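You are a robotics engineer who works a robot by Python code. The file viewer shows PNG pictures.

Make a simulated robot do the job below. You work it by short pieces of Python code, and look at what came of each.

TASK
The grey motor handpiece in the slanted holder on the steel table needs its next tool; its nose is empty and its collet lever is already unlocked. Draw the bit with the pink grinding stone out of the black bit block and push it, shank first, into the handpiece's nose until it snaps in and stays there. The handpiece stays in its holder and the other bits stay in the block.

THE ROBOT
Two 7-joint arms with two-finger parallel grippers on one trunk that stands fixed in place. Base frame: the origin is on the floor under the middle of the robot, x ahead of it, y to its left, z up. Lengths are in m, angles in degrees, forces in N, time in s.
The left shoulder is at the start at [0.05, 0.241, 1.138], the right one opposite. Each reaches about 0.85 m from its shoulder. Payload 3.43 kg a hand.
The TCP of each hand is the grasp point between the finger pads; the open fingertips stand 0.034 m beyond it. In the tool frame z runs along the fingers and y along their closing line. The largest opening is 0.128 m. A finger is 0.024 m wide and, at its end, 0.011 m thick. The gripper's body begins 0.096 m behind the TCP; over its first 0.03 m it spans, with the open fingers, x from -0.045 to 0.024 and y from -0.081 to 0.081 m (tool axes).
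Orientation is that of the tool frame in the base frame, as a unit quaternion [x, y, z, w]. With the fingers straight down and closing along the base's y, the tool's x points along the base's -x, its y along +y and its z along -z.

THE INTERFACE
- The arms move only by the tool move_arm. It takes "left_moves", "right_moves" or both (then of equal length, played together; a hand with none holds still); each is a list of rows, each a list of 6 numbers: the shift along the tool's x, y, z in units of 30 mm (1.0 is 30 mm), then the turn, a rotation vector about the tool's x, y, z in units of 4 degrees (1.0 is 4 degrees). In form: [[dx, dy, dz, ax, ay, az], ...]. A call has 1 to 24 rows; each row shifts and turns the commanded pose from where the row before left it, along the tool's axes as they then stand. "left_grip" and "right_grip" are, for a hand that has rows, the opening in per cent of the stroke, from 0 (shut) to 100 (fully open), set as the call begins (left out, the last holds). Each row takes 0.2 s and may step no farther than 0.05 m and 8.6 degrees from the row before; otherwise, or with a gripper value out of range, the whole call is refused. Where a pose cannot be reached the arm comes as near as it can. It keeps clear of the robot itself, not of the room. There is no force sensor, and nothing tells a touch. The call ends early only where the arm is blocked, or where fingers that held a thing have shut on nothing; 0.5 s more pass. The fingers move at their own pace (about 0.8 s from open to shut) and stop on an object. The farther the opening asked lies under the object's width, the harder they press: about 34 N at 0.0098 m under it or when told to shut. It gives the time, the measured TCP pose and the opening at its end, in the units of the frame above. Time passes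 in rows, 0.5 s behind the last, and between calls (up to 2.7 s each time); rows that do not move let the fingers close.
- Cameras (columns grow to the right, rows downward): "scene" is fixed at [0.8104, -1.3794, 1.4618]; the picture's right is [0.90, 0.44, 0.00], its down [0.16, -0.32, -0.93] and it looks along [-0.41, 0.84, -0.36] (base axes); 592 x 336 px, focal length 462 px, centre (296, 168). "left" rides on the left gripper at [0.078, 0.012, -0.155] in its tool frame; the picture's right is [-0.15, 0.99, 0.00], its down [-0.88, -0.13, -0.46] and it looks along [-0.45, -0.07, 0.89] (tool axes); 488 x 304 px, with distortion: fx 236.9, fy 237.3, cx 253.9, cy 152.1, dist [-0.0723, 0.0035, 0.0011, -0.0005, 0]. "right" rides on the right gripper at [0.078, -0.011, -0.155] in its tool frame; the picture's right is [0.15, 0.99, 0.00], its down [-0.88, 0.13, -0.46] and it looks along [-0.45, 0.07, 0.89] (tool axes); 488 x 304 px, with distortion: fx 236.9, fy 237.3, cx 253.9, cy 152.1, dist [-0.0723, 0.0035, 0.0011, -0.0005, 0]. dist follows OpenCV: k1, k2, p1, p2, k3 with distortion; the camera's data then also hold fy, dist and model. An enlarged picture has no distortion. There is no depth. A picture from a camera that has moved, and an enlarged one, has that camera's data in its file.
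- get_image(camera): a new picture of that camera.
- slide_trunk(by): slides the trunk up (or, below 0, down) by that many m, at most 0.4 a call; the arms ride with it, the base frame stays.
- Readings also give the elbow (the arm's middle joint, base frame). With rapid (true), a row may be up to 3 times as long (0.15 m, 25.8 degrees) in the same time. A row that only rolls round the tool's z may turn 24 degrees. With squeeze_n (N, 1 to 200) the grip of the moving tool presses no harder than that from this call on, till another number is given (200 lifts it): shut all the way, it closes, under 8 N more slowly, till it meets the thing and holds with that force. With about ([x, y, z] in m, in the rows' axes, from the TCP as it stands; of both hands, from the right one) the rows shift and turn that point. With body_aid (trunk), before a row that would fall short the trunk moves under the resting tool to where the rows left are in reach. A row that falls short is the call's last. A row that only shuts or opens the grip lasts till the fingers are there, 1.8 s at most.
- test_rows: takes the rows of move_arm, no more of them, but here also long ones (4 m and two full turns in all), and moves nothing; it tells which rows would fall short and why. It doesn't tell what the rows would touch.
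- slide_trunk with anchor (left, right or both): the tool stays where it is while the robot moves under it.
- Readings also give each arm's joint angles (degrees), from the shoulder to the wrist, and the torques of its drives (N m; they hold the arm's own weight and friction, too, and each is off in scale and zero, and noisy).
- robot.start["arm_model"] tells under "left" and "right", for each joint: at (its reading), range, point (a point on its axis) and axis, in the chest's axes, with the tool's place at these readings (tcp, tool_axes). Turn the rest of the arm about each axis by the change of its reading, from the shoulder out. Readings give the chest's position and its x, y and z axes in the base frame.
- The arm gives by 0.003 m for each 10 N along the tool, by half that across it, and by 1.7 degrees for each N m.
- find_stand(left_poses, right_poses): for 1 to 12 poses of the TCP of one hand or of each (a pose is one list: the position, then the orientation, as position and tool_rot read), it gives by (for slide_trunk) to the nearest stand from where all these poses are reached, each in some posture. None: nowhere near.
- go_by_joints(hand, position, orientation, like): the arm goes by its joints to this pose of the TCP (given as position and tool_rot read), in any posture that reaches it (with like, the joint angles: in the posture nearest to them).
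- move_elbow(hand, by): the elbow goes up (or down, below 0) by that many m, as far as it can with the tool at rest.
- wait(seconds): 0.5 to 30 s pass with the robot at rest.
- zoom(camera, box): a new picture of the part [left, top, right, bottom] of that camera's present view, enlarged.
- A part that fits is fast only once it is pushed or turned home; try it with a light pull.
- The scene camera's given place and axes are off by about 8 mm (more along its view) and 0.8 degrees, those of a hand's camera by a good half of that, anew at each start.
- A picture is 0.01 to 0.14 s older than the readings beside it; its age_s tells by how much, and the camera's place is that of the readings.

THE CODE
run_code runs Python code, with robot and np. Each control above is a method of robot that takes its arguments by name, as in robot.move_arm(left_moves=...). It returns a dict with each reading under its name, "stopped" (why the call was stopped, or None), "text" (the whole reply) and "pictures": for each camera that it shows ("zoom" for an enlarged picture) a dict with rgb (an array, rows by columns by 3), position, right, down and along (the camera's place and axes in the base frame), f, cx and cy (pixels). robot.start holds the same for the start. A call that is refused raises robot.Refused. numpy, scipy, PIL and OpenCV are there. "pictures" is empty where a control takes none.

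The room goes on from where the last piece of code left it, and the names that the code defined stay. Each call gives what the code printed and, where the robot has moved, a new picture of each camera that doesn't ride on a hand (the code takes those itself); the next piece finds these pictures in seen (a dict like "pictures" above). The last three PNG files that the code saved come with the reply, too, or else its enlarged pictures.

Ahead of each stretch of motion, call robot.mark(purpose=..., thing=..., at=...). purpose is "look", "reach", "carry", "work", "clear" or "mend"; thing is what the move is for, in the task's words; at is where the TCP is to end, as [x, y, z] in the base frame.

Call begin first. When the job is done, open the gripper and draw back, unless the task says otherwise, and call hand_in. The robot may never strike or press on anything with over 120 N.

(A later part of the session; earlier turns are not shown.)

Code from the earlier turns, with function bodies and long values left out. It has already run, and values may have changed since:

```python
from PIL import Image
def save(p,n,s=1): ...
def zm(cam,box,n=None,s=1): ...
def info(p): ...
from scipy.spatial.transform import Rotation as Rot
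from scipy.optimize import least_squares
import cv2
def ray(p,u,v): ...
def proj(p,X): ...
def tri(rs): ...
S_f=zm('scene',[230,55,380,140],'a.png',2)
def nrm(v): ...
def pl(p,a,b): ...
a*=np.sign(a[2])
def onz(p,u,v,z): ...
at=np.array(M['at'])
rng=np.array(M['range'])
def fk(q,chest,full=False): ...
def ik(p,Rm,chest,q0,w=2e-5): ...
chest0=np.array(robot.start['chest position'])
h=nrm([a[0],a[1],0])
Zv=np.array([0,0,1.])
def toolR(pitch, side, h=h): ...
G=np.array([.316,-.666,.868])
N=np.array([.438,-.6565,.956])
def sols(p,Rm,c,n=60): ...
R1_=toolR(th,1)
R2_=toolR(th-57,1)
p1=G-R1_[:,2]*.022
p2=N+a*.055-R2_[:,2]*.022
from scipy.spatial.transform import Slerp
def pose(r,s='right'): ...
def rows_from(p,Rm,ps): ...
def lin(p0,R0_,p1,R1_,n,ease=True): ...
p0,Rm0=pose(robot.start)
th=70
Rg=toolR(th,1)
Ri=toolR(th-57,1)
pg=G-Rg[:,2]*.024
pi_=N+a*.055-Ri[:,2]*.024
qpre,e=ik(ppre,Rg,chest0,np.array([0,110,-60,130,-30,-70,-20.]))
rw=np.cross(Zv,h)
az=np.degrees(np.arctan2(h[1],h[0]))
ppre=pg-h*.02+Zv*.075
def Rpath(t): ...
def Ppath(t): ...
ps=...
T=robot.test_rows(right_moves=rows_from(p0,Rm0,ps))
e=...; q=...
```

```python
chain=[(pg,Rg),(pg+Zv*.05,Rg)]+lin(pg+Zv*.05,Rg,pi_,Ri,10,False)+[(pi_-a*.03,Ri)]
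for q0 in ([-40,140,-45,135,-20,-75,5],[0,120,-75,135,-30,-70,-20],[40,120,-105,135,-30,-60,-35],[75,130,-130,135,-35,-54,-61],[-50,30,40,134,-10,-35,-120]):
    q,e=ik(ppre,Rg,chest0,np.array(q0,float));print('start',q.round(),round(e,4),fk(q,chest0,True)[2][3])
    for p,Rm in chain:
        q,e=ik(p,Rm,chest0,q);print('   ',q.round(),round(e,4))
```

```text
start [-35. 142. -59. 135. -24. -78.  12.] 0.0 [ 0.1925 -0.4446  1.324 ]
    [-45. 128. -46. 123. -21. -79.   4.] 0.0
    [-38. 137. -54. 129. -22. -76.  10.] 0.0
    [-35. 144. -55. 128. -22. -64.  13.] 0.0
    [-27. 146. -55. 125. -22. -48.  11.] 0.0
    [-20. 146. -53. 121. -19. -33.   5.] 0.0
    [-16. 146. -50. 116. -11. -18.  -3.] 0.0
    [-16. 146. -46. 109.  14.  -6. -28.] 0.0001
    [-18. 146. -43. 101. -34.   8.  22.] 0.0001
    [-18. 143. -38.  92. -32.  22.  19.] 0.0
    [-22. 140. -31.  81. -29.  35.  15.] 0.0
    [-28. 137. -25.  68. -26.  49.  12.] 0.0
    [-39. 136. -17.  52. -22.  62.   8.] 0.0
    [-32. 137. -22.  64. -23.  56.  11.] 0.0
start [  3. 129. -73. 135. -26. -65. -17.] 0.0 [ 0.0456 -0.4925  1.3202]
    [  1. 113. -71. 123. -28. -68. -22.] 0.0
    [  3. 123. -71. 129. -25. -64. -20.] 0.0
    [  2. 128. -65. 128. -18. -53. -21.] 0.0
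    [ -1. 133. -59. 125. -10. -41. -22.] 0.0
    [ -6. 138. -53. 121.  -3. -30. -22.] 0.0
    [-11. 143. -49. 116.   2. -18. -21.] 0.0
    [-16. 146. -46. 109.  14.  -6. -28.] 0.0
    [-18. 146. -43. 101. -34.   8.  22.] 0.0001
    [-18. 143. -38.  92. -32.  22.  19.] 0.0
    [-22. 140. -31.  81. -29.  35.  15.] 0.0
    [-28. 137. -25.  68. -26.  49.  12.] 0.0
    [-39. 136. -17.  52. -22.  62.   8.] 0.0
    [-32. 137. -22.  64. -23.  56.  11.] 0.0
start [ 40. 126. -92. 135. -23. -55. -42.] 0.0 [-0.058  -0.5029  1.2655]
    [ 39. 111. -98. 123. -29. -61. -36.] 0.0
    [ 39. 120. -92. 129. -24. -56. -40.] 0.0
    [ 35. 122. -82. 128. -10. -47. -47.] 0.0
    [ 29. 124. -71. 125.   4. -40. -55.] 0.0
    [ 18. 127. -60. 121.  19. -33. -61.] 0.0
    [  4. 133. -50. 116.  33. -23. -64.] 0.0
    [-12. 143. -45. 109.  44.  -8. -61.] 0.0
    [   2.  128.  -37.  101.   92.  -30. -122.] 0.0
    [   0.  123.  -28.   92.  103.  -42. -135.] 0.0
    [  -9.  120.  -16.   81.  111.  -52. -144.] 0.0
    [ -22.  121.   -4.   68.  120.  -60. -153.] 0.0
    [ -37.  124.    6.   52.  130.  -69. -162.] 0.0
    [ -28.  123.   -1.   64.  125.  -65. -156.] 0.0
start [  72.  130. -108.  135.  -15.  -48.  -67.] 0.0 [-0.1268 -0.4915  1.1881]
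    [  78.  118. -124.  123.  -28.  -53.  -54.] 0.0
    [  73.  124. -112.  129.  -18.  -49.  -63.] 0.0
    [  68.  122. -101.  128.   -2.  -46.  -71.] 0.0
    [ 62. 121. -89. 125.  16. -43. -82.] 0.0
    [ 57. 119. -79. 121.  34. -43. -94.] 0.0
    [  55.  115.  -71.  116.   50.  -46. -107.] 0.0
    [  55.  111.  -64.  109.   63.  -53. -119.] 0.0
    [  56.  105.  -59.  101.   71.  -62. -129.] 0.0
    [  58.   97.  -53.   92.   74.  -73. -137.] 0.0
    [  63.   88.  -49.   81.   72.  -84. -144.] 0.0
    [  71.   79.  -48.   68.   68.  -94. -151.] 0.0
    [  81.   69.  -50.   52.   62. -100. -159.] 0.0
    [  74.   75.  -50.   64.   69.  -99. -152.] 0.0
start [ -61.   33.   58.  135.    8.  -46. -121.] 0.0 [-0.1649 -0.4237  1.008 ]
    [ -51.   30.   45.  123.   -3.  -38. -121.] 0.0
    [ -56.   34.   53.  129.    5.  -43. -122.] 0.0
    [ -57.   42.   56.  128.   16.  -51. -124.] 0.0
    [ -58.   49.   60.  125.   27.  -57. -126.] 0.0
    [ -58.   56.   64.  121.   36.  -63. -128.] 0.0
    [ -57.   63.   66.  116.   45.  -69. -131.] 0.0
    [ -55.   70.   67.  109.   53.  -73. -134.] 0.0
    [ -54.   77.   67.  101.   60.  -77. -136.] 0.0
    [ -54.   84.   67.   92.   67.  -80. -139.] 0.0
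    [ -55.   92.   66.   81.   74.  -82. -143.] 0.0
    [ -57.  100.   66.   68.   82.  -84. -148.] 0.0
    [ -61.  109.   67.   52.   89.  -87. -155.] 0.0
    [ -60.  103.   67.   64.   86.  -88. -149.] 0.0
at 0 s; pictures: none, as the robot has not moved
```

```python
qpre,e=ik(ppre,Rg,chest0,np.array([56,127,-100,135,-20,-52,-54.]));print(qpre.round(),e)
for t in np.linspace(0,1,11):
    p,Rm,pts=fk(at+(qpre-at)*t,chest0,True);print(p,p+Rm[:,2]*.034,pts[3],pts[5])
q=qpre
for p,Rm in chain:
    q,e=ik(p,Rm,chest0,q);print('   ',q.round(),round(e,4))
print(ppre)
```

```text
[  56.  127. -100.  135.  -19.  -51.  -53.] 1.6965928423847587e-07
[ 0.3026 -0.3682  1.1693] [ 0.3026 -0.3682  1.1353] [ 0.0554 -0.5047  1.3019] [ 0.3026 -0.3683  1.4053]
[ 0.3332 -0.3502  1.1381] [ 0.3364 -0.3449  1.1047] [ 0.0423 -0.5047  1.3018] [ 0.3105 -0.3871  1.3701]
[ 0.3631 -0.3403  1.1135] [ 0.3706 -0.3303  1.0819] [ 0.0284 -0.505   1.3002] [ 0.3115 -0.4092  1.3333]
[ 0.3922 -0.3416  1.0954] [ 0.4047 -0.3285  1.0666] [ 0.0137 -0.5053  1.2971] [ 0.3054 -0.4324  1.2952]
[ 0.4184 -0.3569  1.0822] [ 0.4365 -0.3428  1.0571] [-0.0015 -0.5055  1.2924] [ 0.2926 -0.4548  1.2562]
[ 0.4378 -0.3876  1.071 ] [ 0.4614 -0.3752  1.05  ] [-0.0172 -0.5057  1.2861] [ 0.2737 -0.4743  1.2167]
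[ 0.4455 -0.4326  1.0584] [ 0.4738 -0.4245  1.0413] [-0.0331 -0.5055  1.2781] [ 0.2496 -0.4891  1.1771]
[ 0.4366 -0.4876  1.0411] [ 0.4676 -0.4862  1.0272] [-0.0491 -0.5049  1.2686] [ 0.2217 -0.4977  1.1381]
[ 0.4073 -0.5457  1.0171] [ 0.4384 -0.5525  1.0052] [-0.0648 -0.5038  1.2575] [ 0.1914 -0.4991  1.1002]
[ 0.3564 -0.5981  0.9863] [ 0.3847 -0.6133  0.975 ] [-0.0801 -0.5021  1.2449] [ 0.1603 -0.4927  1.0645]
[ 0.286  -0.6358  0.9512] [ 0.3085 -0.6585  0.9396] [-0.0946 -0.4998  1.2309] [ 0.1298 -0.4784  1.0319]
    [  57.  113. -111.  123.  -29.  -58.  -43.] 0.0
    [  55.  121. -102.  129.  -22.  -52.  -50.] 0.0
    [ 51. 122. -91. 128.  -7. -46. -59.] 0.0
    [ 44. 122. -79. 125.  10. -41. -68.] 0.0
    [ 36. 122. -67. 121.  28. -37. -79.] 0.0
    [ 27. 122. -56. 116.  47. -35. -91.] 0.0
    [  22.  121.  -47.  109.   67.  -37. -109.] 0.0
    [  20.  116.  -39.  101.   81.  -45. -124.] 0.0
    [  14.  111.  -26.   92.   88.  -56. -134.] 0.0
    [  -4.  111.   -8.   81.   98.  -62. -141.] 0.0
    [ -22.  115.    4.   68.  110.  -66. -150.] 0.0
    [ -38.  121.   14.   52.  122.  -72. -159.] 0.0
    [ -28.  118.    8.   64.  116.  -70. -153.] 0.0
[ 0.286  -0.6358  0.9512]
at 0 s; pictures: none, as the robot has not moved
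```

```python
ppre=pg-h*.0+Zv*.165
qpre,e=ik(ppre,Rg,chest0,np.array([56,130,-88,132,-10,-45,-64.]));print(qpre.round(),e)
for t in np.linspace(0.6,1,5):
    p,Rm,pts=fk(at+(qpre-at)*t,chest0,True);print(p,p+Rm[:,2]*.034,pts[3],pts[5])
q=qpre
for p,Rm in lin(ppre,Rg,pg,Rg,4)+chain[1:]:
    q,e=ik(p,Rm,chest0,q);print('   ',q.round(),round(e,4))
```

```text
[ 51. 137. -79. 135.   3. -41. -65.] 4.905555611786602e-06
[ 0.4466 -0.3891  1.1269] [ 0.4745 -0.3782  1.1107] [-0.0385 -0.4855  1.3081] [ 0.2534 -0.4653  1.2389]
[ 0.446  -0.4527  1.1218] [ 0.4773 -0.4489  1.109 ] [-0.0572 -0.4816  1.3029] [ 0.2288 -0.4798  1.21  ]
[ 0.4228 -0.5252  1.1067] [ 0.4546 -0.5303  1.0961] [-0.0761 -0.4773  1.2956] [ 0.2015 -0.4898  1.1808]
[ 0.3737 -0.5951  1.0796] [ 0.4027 -0.6097  1.0693] [-0.095  -0.4724  1.2863] [ 0.1727 -0.4943  1.1513]
[ 0.3001 -0.65    1.0412] [ 0.3226 -0.6727  1.0296] [-0.1137 -0.4669  1.275 ] [ 0.1438 -0.4926  1.1219]
    [ 54. 132. -87. 134.  -4. -44. -62.] 0.0
    [ 57. 126. -97. 132. -15. -49. -57.] 0.0
    [  59.  119. -107.  127.  -24.  -53.  -50.] 0.0
    [  59.  114. -112.  123.  -29.  -57.  -44.] 0.0
    [  57.  121. -103.  129.  -21.  -52.  -51.] 0.0
    [ 52. 122. -92. 128.  -6. -46. -60.] 0.0
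    [ 46. 121. -80. 125.  11. -42. -69.] 0.0
    [ 38. 121. -69. 121.  29. -38. -80.] 0.0
    [ 30. 121. -58. 116.  48. -36. -94.] 0.0
    [  26.  119.  -49.  109.   67.  -39. -111.] 0.0
    [  24.  114.  -40.  101.   79.  -48. -124.] 0.0
    [  19.  107.  -27.   92.   85.  -60. -134.] 0.0
    [  -3.  109.   -7.   81.   95.  -64. -141.] 0.0
    [ -22.  114.    6.   68.  108.  -67. -150.] 0.0
    [ -38.  120.   16.   52.  120.  -73. -159.] 0.0
    [ -29.  117.   10.   64.  114.  -71. -152.] 0.0
at 0 s; pictures: none, as the robot has not moved
```

```python
def mosaic(cam,box,F=None):
    tw,thh=(81,51) if cam!='scene' else (99,56)
    F=F or (1400. if cam!='scene' else 2760.)
    l,t,r,b=box
    nx=max(1,int(np.ceil((r-l-tw)/(tw*.85)))+1);ny=max(1,int(np.ceil((b-t-thh)/(thh*.85)))+1)
    tiles=[zm(cam,[int(x),int(y),int(x)+tw,int(y)+thh]) for y in np.linspace(t,max(t,b-thh),ny) for x in np.linspace(l,max(l,r-tw),nx)]
    ex=np.array([[(0-z['cx'])/z['f'],(0-z['cy'])/z['f'],(z['rgb'].shape[1]-z['cx'])/z['f'],(z['rgb'].shape[0]-z['cy'])/z['f']] for z in tiles])*F
    cx=-np.floor(ex[:,0].min());cy=-np.floor(ex[:,1].min());W=int(ex[:,2].max()+cx);H=int(ex[:,3].max()+cy)
    acc=np.zeros((H,W,3),np.float32);ws=np.zeros((H,W),np.float32)
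    for z in tiles:
        s=F/z['f'];A=np.array([[s,0,cx+s*(.5-z['cx'])-.5],[0,s,cy+s*(.5-z['cy'])-.5]])
        hh,ww=z['rgb'].shape[:2]
        w=np.minimum(np.minimum(np.arange(hh),np.arange(hh)[::-1])[:,None],np.minimum(np.arange(ww),np.arange(ww)[::-1])[None]).astype(np.float32).clip(0,20)
        w=cv2.warpAffine(w,A,(W,H));acc+=cv2.warpAffine(z['rgb'].astype(np.float32),A,(W,H),flags=cv2.INTER_CUBIC,borderMode=cv2.BORDER_REPLICATE)*w[...,None];ws+=w
    o={k:tiles[0][k] for k in ('position','right','down','along')};o.update(f=F,cx=cx,cy=cy,rgb=(acc/np.maximum(ws,1e-6)[...,None]).clip(0,255).astype(np.uint8))
    return o
V={}
V['r0']=mosaic('right',[0,0,400,200]);V['r0']['tcp']=pose(robot.start);V['r0']['w']=robot.start['right_gripper_width']
V['l0']=mosaic('left',[0,60,200,200]);V['l0']['tcp']=pose(robot.start,'left')
V['s0']=mosaic('scene',[130,220,380,336])
V['s0f']=mosaic('scene',[260,50,390,140])
robot.mark(purpose='reach',thing='bit with the pink grinding stone',at=[float(x) for x in pg])
r=robot.go_by_joints(hand='right',position=[float(x) for x in ppre],orientation=[float(x) for x in Rot.from_matrix(Rg).as_quat()],like=[float(x) for x in qpre])
print(r['text'])
I=robot.get_image(camera='right')['pictures']['right'];save(I,'a.png',2)
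save(V['r0'],'b.png');save(V['s0'],'c.png')
```

```text
time: 3.9
left_position: [0.3742, -0.0113, 1.1925]
left_tool_rot: [0.0, 1.0, 0.0, 0.001]
left_gripper_width: 0.128
left_joint angles: [125.8, 7.1, -81.2, 76.9, 123.4, -108.8, 78.4]
left_joint torques: [11.98, 2.79, 5.03, -3.06, 0.04, 0.02, 0.06]
left_elbow: [0.3003, 0.2601, 1.3219]
right_position: [0.2994, -0.6502, 1.0407]
right_tool_rot: [0.756, -0.315, 0.53, 0.221]
right_gripper_width: 0.1282
right_joint angles: [50.4, 137.2, -79.0, 135.4, 2.7, -40.8, -63.8]
right_joint torques: [-1.21, 7.7, 4.82, -2.02, -0.46, -0.38, 0.03]
right_elbow: [-0.1131, -0.4614, 1.2782]
trunk travel left (down, up): [-0.309, 0.092]
chest position: [-0.0004, 0.0006, 1.1386]
chest axes: [[1.0, 0.0, -0.0001], [0.0, 1.0, -0.0001], [0.0001, 0.0001, 1.0]]
at 4 s; pictures: scene, a.png, c.png
```

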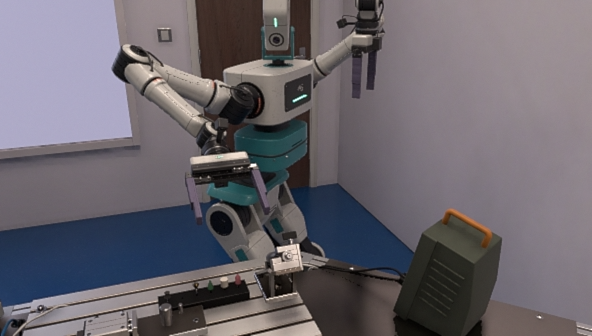

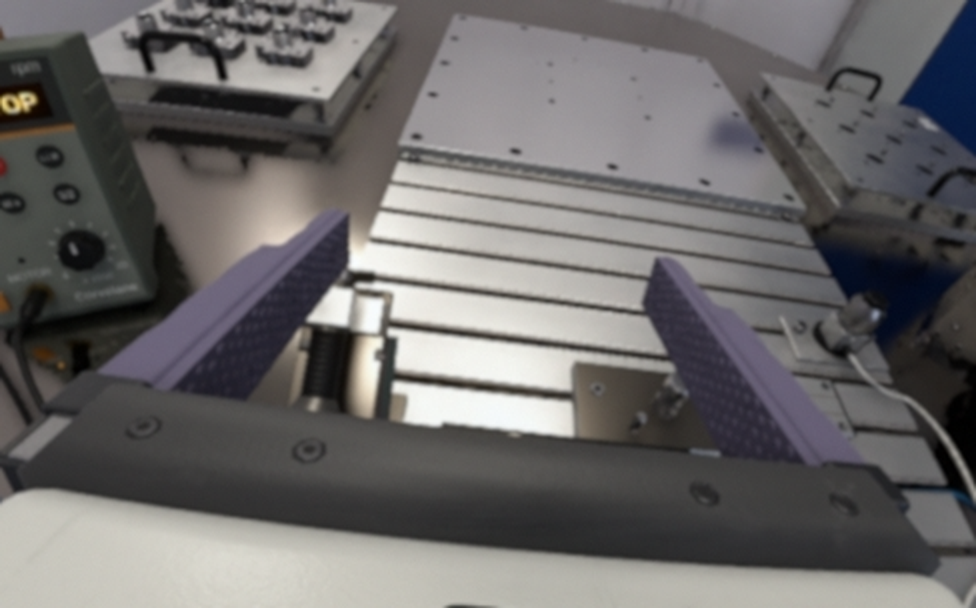

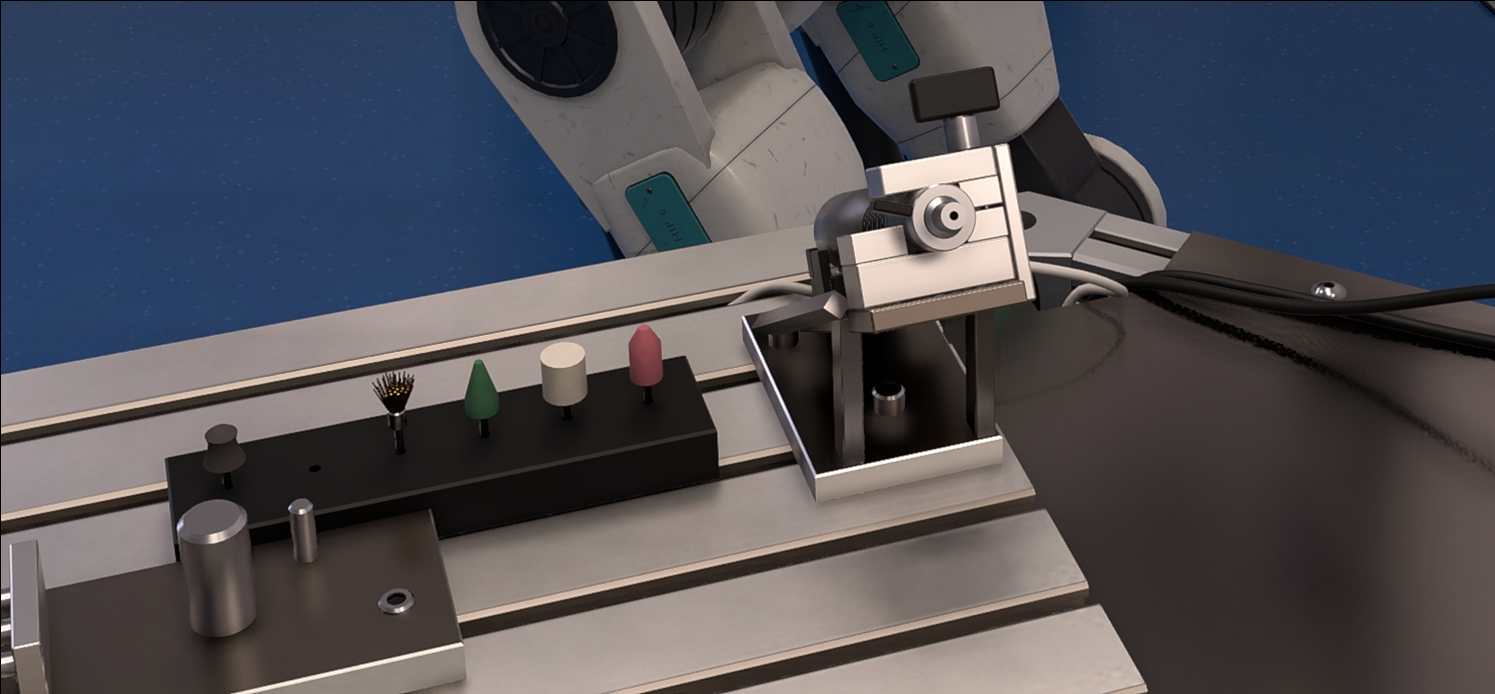

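```python
def snap(n,cam,box,r):
    V[n]=mosaic(cam,box);V[n]['tcp']=pose(r);V[n]['w']=r['right_gripper_width'];V[n]['q']=r['right_joint angles'];print(n,V[n]['rgb'].shape,V[n]['cx'],V[n]['cy'])
snap('r1','right',[120,90,370,225],r);snap('s1','scene',[175,140,290,230],r)
print(r['right_position'],r['right_tool_rot'],V['r1']['position'].tolist())
save(V['r1'],'a.png');save(V['s1'],'b.png',2)
Image.fromarray(V['r0']['rgb'][:1300,:1700]).save('c.png');print(V['r0']['rgb'].shape,V['r0']['cx'],V['r0']['cy'])
```

```text
r1 (825, 1519, 3) 816.0 381.0
s1 (539, 688, 3) 724.0 168.0
[0.2994, -0.6502, 1.0407] [0.756, -0.315, 0.53, 0.221] [0.2216, -0.557, 1.1677]
(1376, 2673, 3) 1736.0 1045.0
at 4 s; pictures: a.png, b.png, c.png
```

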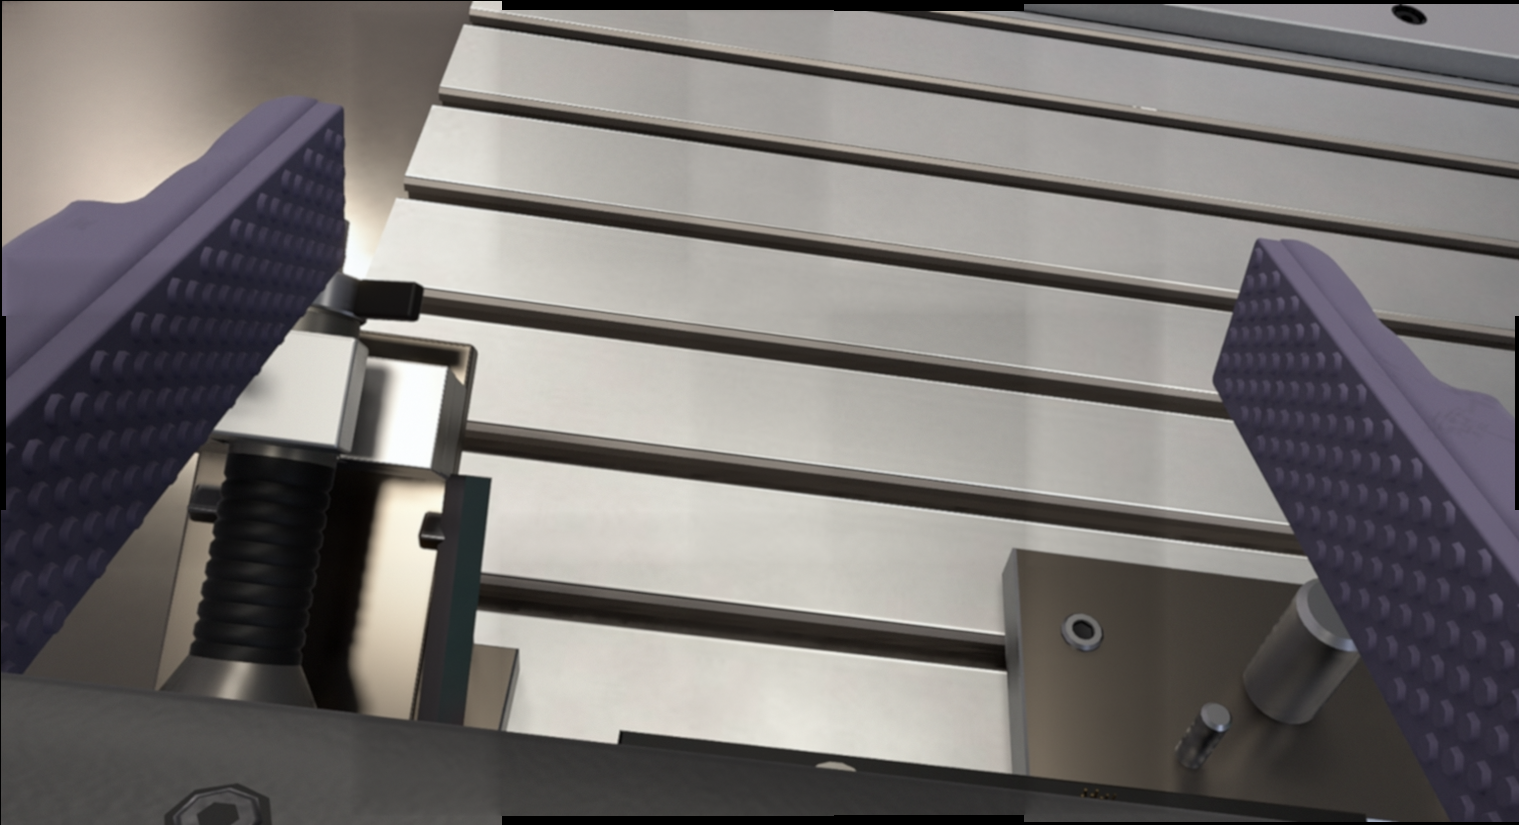

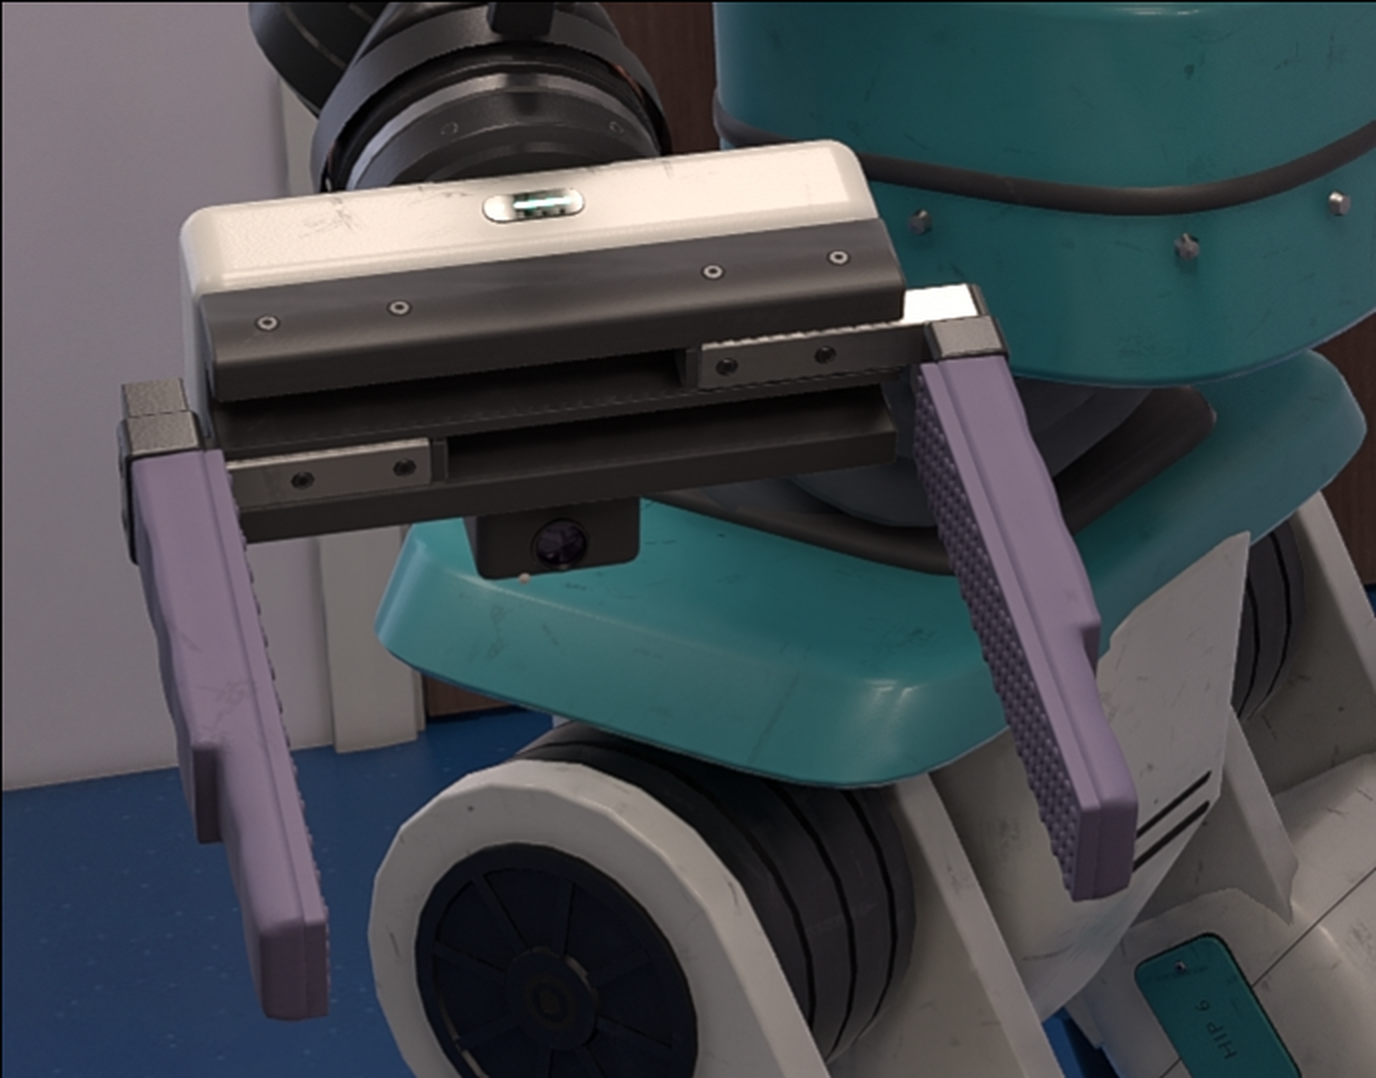

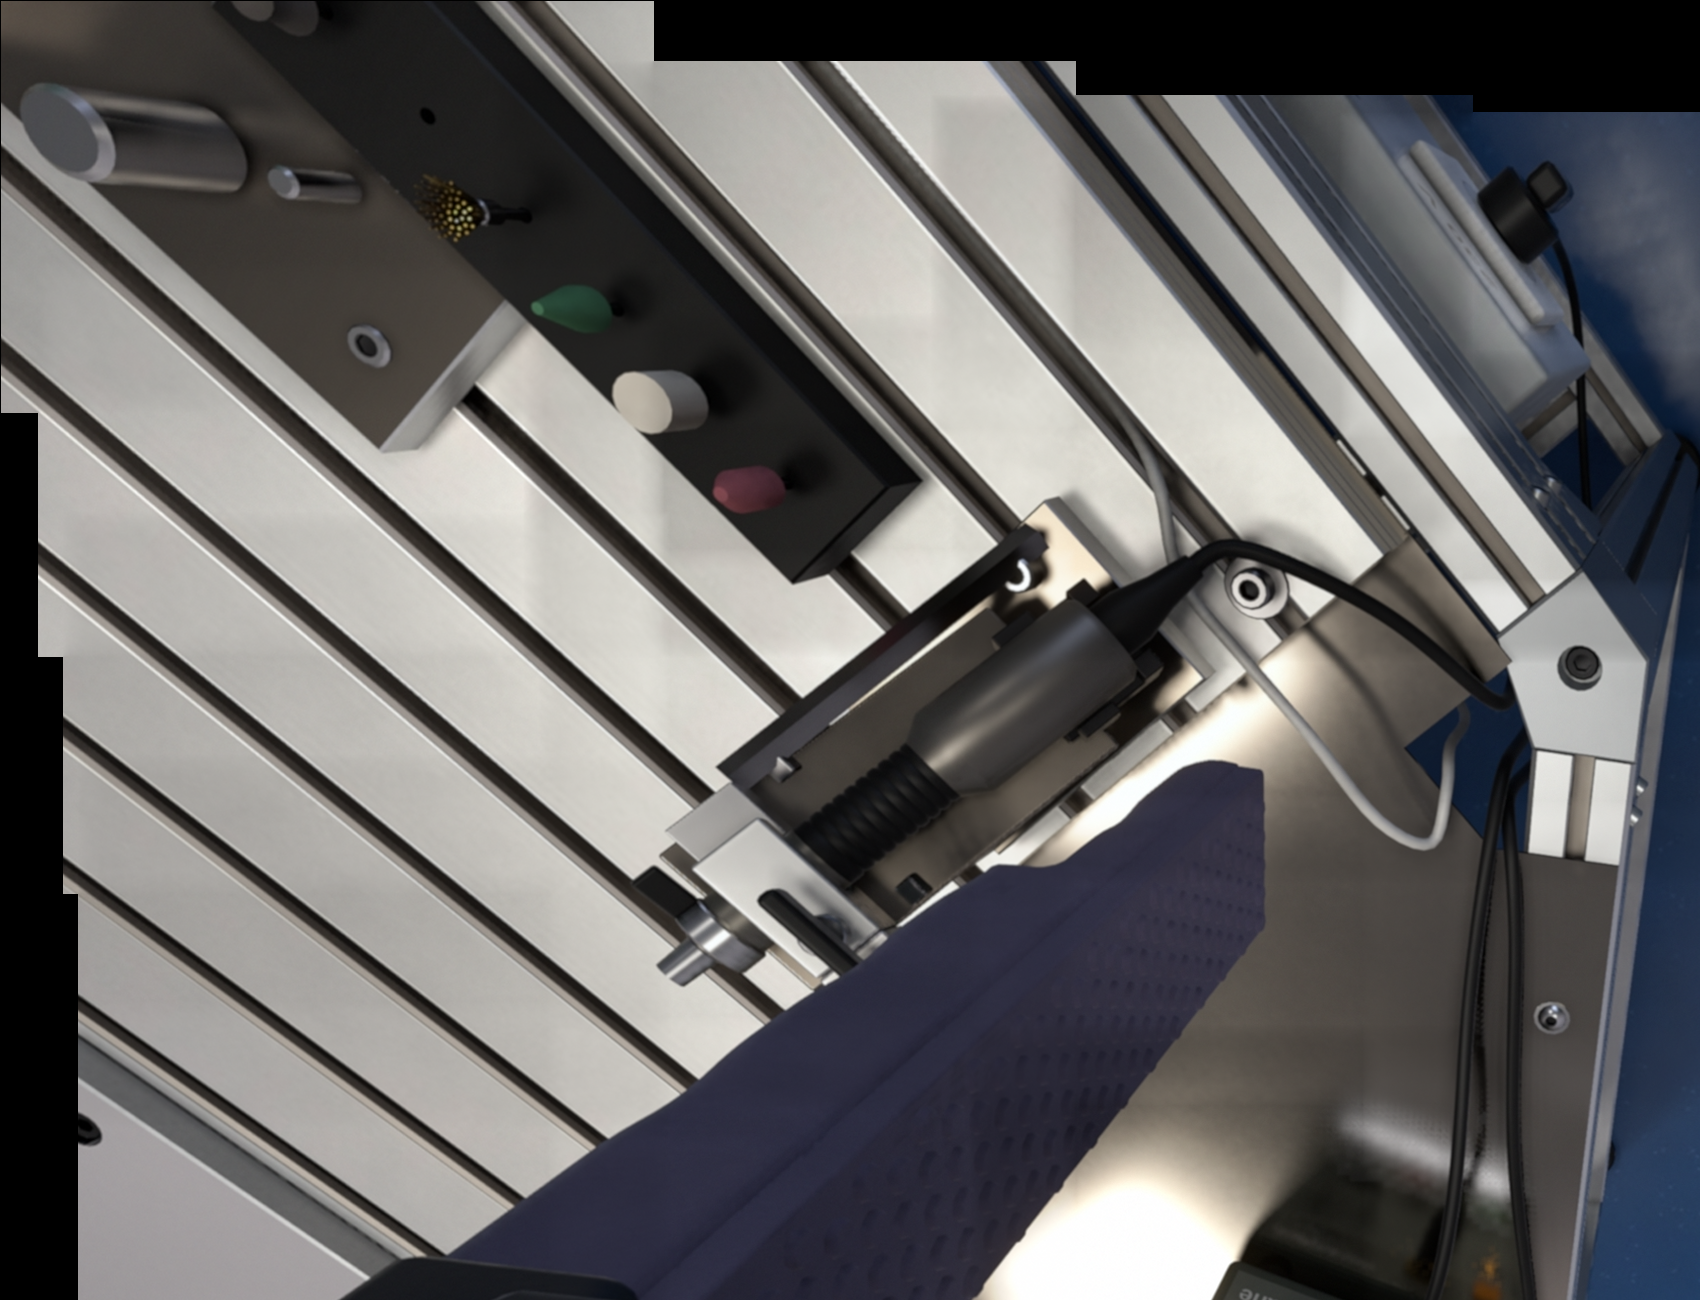

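```python
def CR(p): 
    U,_,Vt=np.linalg.svd(np.c_[p['right'],p['down'],p['along']]);return U@Vt
for k in ('r0','r1'):
    p,Rm=V[k]['tcp'];print(Rm.T@(V[k]['position']-p),Rot.from_matrix(Rm.T@CR(V[k])).as_rotvec(degrees=True))
Rtc=Rot.from_matrix([V[k]['tcp'][1].T@CR(V[k]) for k in ('r0','r1')]).mean().as_matrix();ptc=np.mean([V[k]['tcp'][1].T@(V[k]['position']-V[k]['tcp'][0]) for k in ('r0','r1')],0)
V['s0g']=S_f
def pid(v): return ''.join(c for c in v if c.isdigit())
def tcp_of(i): return V['r'+i]['tcp'][0],CR(V['r'+i])@Rtc.T
OBS={'bush':{'s0':(396,599),'r0':(367,345),'r1':(1083,630)},
'pin':{'s0':(301,506),'r0':(282,183),'r1':(1216,717)},
'pl1':{'s0':(431,510),'r0':(503,303)},'pl2':{'s0':(463,644),'r0':(381,449),'r1':(1016,548)},
'hole':{'s0':(315,468),'r0':(427,116)},'pink':{'s0':(643,327),'r0':(720,494)},'white':{'s0':(563,355),'r0':(642,402)},
'green':{'s0':(478,362),'r0':(537,308)},'bc1':{'s0':(717,431),'r0':(795,583),'r1':(620,731)},'bc2':{'s0':(686,356),'r0':(886,487)},
'big':{'s0':(212,518),'r0':(60,132)},'c1':{'s0':(880,168),'r0':(693,870),'r1':(358,338)},'c2':{'s0':(866,169),'r0':(762,819),'r1':(336,447)},
'c3':{'s0':(851,234),'r0':(666,831),'r1':(448,367)},'c4':{'s0':(837,237),'r0':(731,784),'r1':(431,469)},'hb':{'s0':(816,477),'r1':(518,649)},
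'nose':{'s0':(954,215.5),'r0':(670,976)}}
FO={(1,-1):{'r1':(343,107),'s1':(540,405),},(-1,-1):{'r1':(345,265),'s1':(535.5,449.5),'s0g':(214,316)},(1,1):{'r1':(1259,239),'s1':(163,461),'s0g':(273,262)},(-1,1):{'r1':(1213,381),'s1':(164,506.5),'s0g':(303,264)}}
TO={}
def BA(verbose=True):
    names=list(OBS);tn=list(TO);ids=sorted({pid(v) for D in (OBS,FO,TO) for o in D.values() for v in o})
    def unpack(x):
        Tc={}
        for j,i in enumerate(ids):
            p,Rm=tcp_of(i);d=x[15+6*j:21+6*j];Tc[i]=(p+d[:3],Rot.from_rotvec(d[3:]).as_matrix()@Rm)
        C={}
        for v in V:
            if v[0]=='s': P=V[v]['position']+x[:3];Rc=CR(V[v])@Rot.from_rotvec(x[3:6]).as_matrix()
            elif v[0]=='r' and pid(v) in Tc:
                p,Rm=Tc[pid(v)];P=p+Rm@(ptc+x[6:9]);Rc=Rm@Rtc@Rot.from_rotvec(x[9:12]).as_matrix()
            else: continue
            C[v]=dict(position=P,right=Rc[:,0],down=Rc[:,1],along=Rc[:,2],f=V[v]['f'],cx=V[v]['cx'],cy=V[v]['cy'])
        X=x[15+6*len(ids):].reshape(-1,3)
        return Tc,C,dict(zip(names+tn,X))
    sig=np.r_[[.008]*3,[.012]*3,[.004]*3,[.007]*3,.0007,.0007,.0007,([.0003]*3+[.0012]*3)*len(ids)]
    def f(x,lab=False):
        Tc,C,X=unpack(x);o=[];l=[]
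        for n in names:
            for v,uv in OBS[n].items(): o.append(proj(C[v],X[n])-uv);l.append((n,v))
        for n in tn:
            for v,uv in TO[n].items(): p,Rm=Tc[pid(v)];o.append(proj(C[v],p+Rm@X[n])-uv);l.append((n,v))
        for (sx,sy),ob in FO.items():
            for v,uv in ob.items():
                p,Rm=Tc[pid(v)];w=V['r'+pid(v)]['w']
                o.append((proj(C[v],p+Rm@np.array([sx*(.012+x[12]),sy*(w/2+x[13]),.034+x[14]]))-uv)/1.5);l.append(((sx,sy),v))
        if lab: return list(zip(l,o))
        return np.r_[np.concatenate(o)/1.0,x[:len(sig)]/sig]
    x0=np.r_[np.zeros(len(sig)),np.concatenate([tri([ray(V[v],*uv) for v,uv in OBS[n].items()])[0] for n in names]),np.tile([0,0,.02],len(tn))]
    s=least_squares(f,x0,x_scale=1e-3,loss='soft_l1',f_scale=1.5)
    if verbose:
        print('scene',s.x[:3],np.degrees(s.x[3:6]),'hand',s.x[6:9],np.degrees(s.x[9:12]),'finger',s.x[12:15]);print(s.x[15:len(sig)].reshape(-1,6)*np.r_[[1000]*3,[57.3]*3])
        L=f(s.x,True);print('rms',np.sqrt(np.mean([o**2 for l,o in L])),[(l,o.round(1)) for l,o in L if np.abs(o).max()>2])
    return (s.x,)+unpack(s.x)
xx,Tc,C,X=BA()
for n in X: print(n,X[n])
def azel(v): v=nrm(v);return round(np.degrees(np.arctan2(v[1],v[0])),2),round(np.degrees(np.arcsin(v[2])),2)
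print(azel(X['c1']-X['c2']),azel(X['c3']-X['c4']),azel(X['pl2']-X['pl1']),azel(X['bc1']-X['bc2']))
```

```text
[ 0.0782 -0.0098 -0.1552] [-22.2918 -19.2679  79.9172]
[ 0.0782 -0.0103 -0.157 ] [-22.3891 -19.3692  79.9567]
scene [-0.0037  0.001  -0.0007] [-0.0386 -0.0009  0.1513] hand [-0.0017  0.0009  0.0022] [-0.4319  0.0958 -0.0616] finger [-0.0003  0.0009  0.0001]
[[-0.0031  0.0036 -0.0191  0.0297 -0.017  -0.0445]
 [ 0.008  -0.005   0.02   -0.0229  0.0177  0.0476]]
rms 0.49373881788827534 []
bush [ 0.2969 -0.7899  0.8448]
pin [ 0.2546 -0.7841  0.8643]
pl1 [ 0.2789 -0.7463  0.8445]
pl2 [ 0.328  -0.7964  0.8426]
hole [ 0.2325 -0.7511  0.8503]
pink [ 0.3175 -0.6665  0.8827]
white [ 0.2961 -0.6876  0.8774]
green [ 0.2749 -0.7089  0.8813]
bc1 [ 0.349  -0.6693  0.8492]
bc2 [ 0.3145 -0.6356  0.8501]
big [ 0.2502 -0.8212  0.8839]
c1 [ 0.4037 -0.6421  0.9584]
c2 [ 0.3907 -0.6286  0.9473]
c3 [ 0.4012 -0.6598  0.9412]
c4 [ 0.3886 -0.647   0.9293]
hb [ 0.388  -0.6661  0.8397]
nose [ 0.4393 -0.656   0.9567]
(np.float64(-46.13), np.float64(30.74)) (np.float64(-45.5), np.float64(33.69)) (np.float64(-45.56), np.float64(-1.51)) (np.float64(-44.31), np.float64(-1.01))
at 4 s; pictures: none, as the robot has not moved
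```

```python
pn=np.array([.078,-.011,-.155])
for k,rr in (('r0',robot.start),('r1',r)):
    p,Rm=pose(rr);pf,Rf=fk(np.array(rr['right_joint angles']),np.array(rr['chest position']))
    print(k,p,V[k]['position']-Rm@pn,pf,Rot.from_matrix(Rf.T@Rm).as_rotvec(degrees=True))
print(ppre,Rot.from_matrix(Rg.T@pose(r)[1]).as_rotvec(degrees=True))
g=robot.get_image(camera='right');print(g.keys(),g['pictures']['right']['position'])
print(robot.get_image(camera='left')['pictures']['left']['position'],V['l0']['position'])
def crop(v,c,hw,s,n,gam=1.0,marks=()):
    x0,y0=int(c[0]-hw[0]),int(c[1]-hw[1]);im=Image.fromarray(V[v]['rgb']).crop((x0,y0,x0+2*hw[0],y0+2*hw[1])).resize((2*hw[0]*s,2*hw[1]*s),Image.BICUBIC)
    A=(255*(np.array(im)/255.)**gam).astype(np.uint8)
    for m in marks: cv2.circle(A,(int(round((m[0]-x0)*s)),int(round((m[1]-y0)*s))),1,(0,255,0),-1)
    Image.fromarray(A).save(n);print(n,'origin',x0,y0,'scale',s)
crop('s0',(605,375),(85,60),7,'a.png',.6)
crop('s0',(940,216),(60,45),9,'b.png')
print([( (X[k]-C['s0']['position'])@C['s0']['along']) for k in ('pink','white','nose')])
```

```text
r0 [ 0.3037 -0.369   1.1691] [ 0.3035 -0.3678  1.1693] [ 0.3026 -0.3683  1.1693] [0.0709 0.0293 0.0389]
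r1 [ 0.2994 -0.6502  1.0407] [ 0.2976 -0.6494  1.0415] [ 0.2992 -0.6494  1.0417] [-0.0616 -0.0032 -0.0809]
[ 0.3001 -0.65    1.0412] [-0.0501  0.0714  0.0029]
dict_keys(['stopped', 'text', 'taken', 'pictures']) [ 0.2216 -0.557   1.1677]
[ 0.2948 -0.0004  1.3486] [ 0.2947 -0.0005  1.3486]
a.png origin 520 315 scale 7
b.png origin 880 171 scale 9
[np.float64(1.0054186166042272), np.float64(0.9983093626361458), np.float64(0.9377452098574955)]
at 4 s; pictures: a.png, b.png
```

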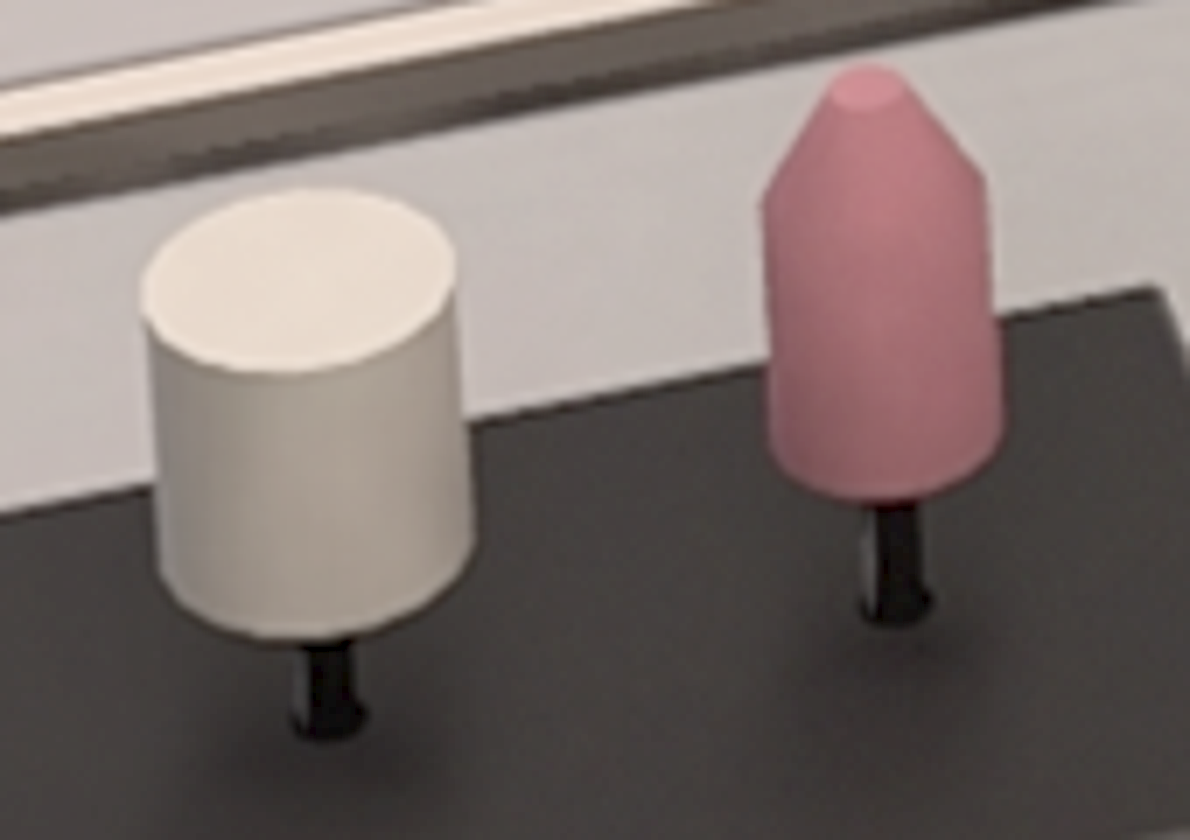

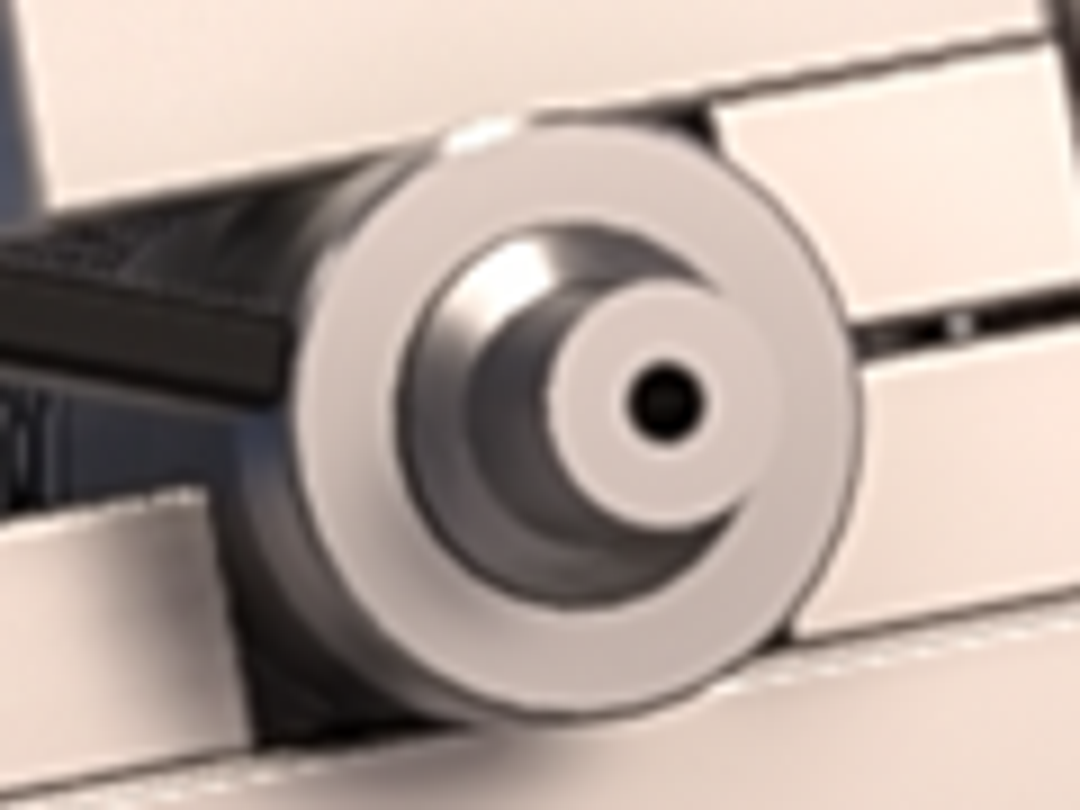

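```python
ptc=pn.copy()
V['r0']['cmd']=None;V['r1']['cmd']=(ppre,Rg)
def tcp_of(i):
    v=V['r'+i];p,Rm=v['tcp'];Rs=[Rm,CR(v)@Rtc.T];
    if v.get('cmd') is not None: Rs.append(v['cmd'][1])
    Ra=Rot.from_matrix(Rs).mean().as_matrix();ps=[p,v['position']-Ra@pn]
    if v.get('cmd') is not None: ps.append(v['cmd'][0])
    return np.mean(ps,0),Ra
import functools
tcp_of=functools.lru_cache(None)(tcp_of)
OBS['pink']['s0']=(520+869/7,315+86/7);OBS['white']['s0']=(520+299/7,315+281/7);OBS['nose']['s0']=(880+666/9,171+403/9)
xx,Tc,C,X=BA()
print(X['pink'],X['white'],X['bc1'],X['nose'])
def z_on_axis(c,uv,P,ax=Zv):
    o,d=ray(c,*uv);return tri([(o,d),(P,ax)])
for uv in ((873,192),(886,432),(896,604)): print(z_on_axis(C['s0'],(520+uv[0]/7,315+uv[1]/7),X['pink']))
G=X['pink']-Zv*.013
pg=G-Rg[:,2]*.024
cmd=(ppre.copy(),Rg.copy())
def go(ps,**k):
    global cmd,r
    r=robot.move_arm(right_moves=rows_from(*cmd,ps),**k);cmd=ps[-1]
    print('stopped',r['stopped'],'t',r['time'],'cmd',cmd[0],'read',r['right_position'],'rot err',Rot.from_matrix(cmd[1].T@pose(r)[1]).as_rotvec(degrees=True).round(2),'w',r['right_gripper_width'],'\n q',r['right_joint angles'],'tq',r['right_joint torques'],'chest',r['chest position'])
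    return r
ps=lin(*cmd,pg+Zv*.036,Rg,7)
print(robot.test_rows(right_moves=rows_from(*cmd,ps+[(pg,Rg),(pg+Zv*.05,Rg)]+lin(pg+Zv*.05,Rg,pi_,Ri,6,False)+[(pi_-a*.03,Ri)]))['text'])
go(ps,right_grip=17/128*100)
snap('r2','right',[60,30,370,225],r);V['r2']['cmd']=cmd;snap('s2','scene',[180,215,290,310],r)
save(V['r2'],'a.png');save(V['s2'],'b.png',2)
```

```text
scene [-0.0045  0.0014  0.0005] [-0.0863  0.0272  0.1386] hand [-0.0014  0.002   0.0011] [-0.4332  0.0639 -0.0583] finger [-0.0003  0.0009  0.0001]
[[-0.0366 -0.0106  0.0057  0.0187 -0.0128 -0.0431]
 [ 0.0426  0.0087 -0.0063 -0.0189  0.0193  0.0363]]
rms 0.4818979605203299 []
[ 0.3174 -0.6661  0.8829] [ 0.2959 -0.6872  0.8776] [ 0.3488 -0.6689  0.8495] [ 0.4391 -0.6557  0.957 ]
(array([ 0.3174, -0.666 ,  0.8764]), [0.0, 0.0])
(array([ 0.3174, -0.666 ,  0.8615]), [0.0, 0.0])
(array([ 0.3174, -0.666 ,  0.8507]), [0.0, 0.0])
every row is in reach
stopped None t 5.7 cmd [ 0.3015 -0.6501  0.9141] read [0.3016, -0.6502, 0.9141] rot err [ 0.06 -0.03  0.21] w 0.0166 
 q [59.9, 119.9, -106.3, 127.6, -23.1, -52.3, -50.9] tq [-0.63, 7.17, 4.85, 0.9, -0.4, -0.61, -0.05] chest [-0.0005, 0.0005, 1.1384]
r2 (1243, 1961, 3) 1239.0 781.0
s2 (569, 658, 3) 694.0 -280.0
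at 6 s; pictures: scene, a.png, b.png
```

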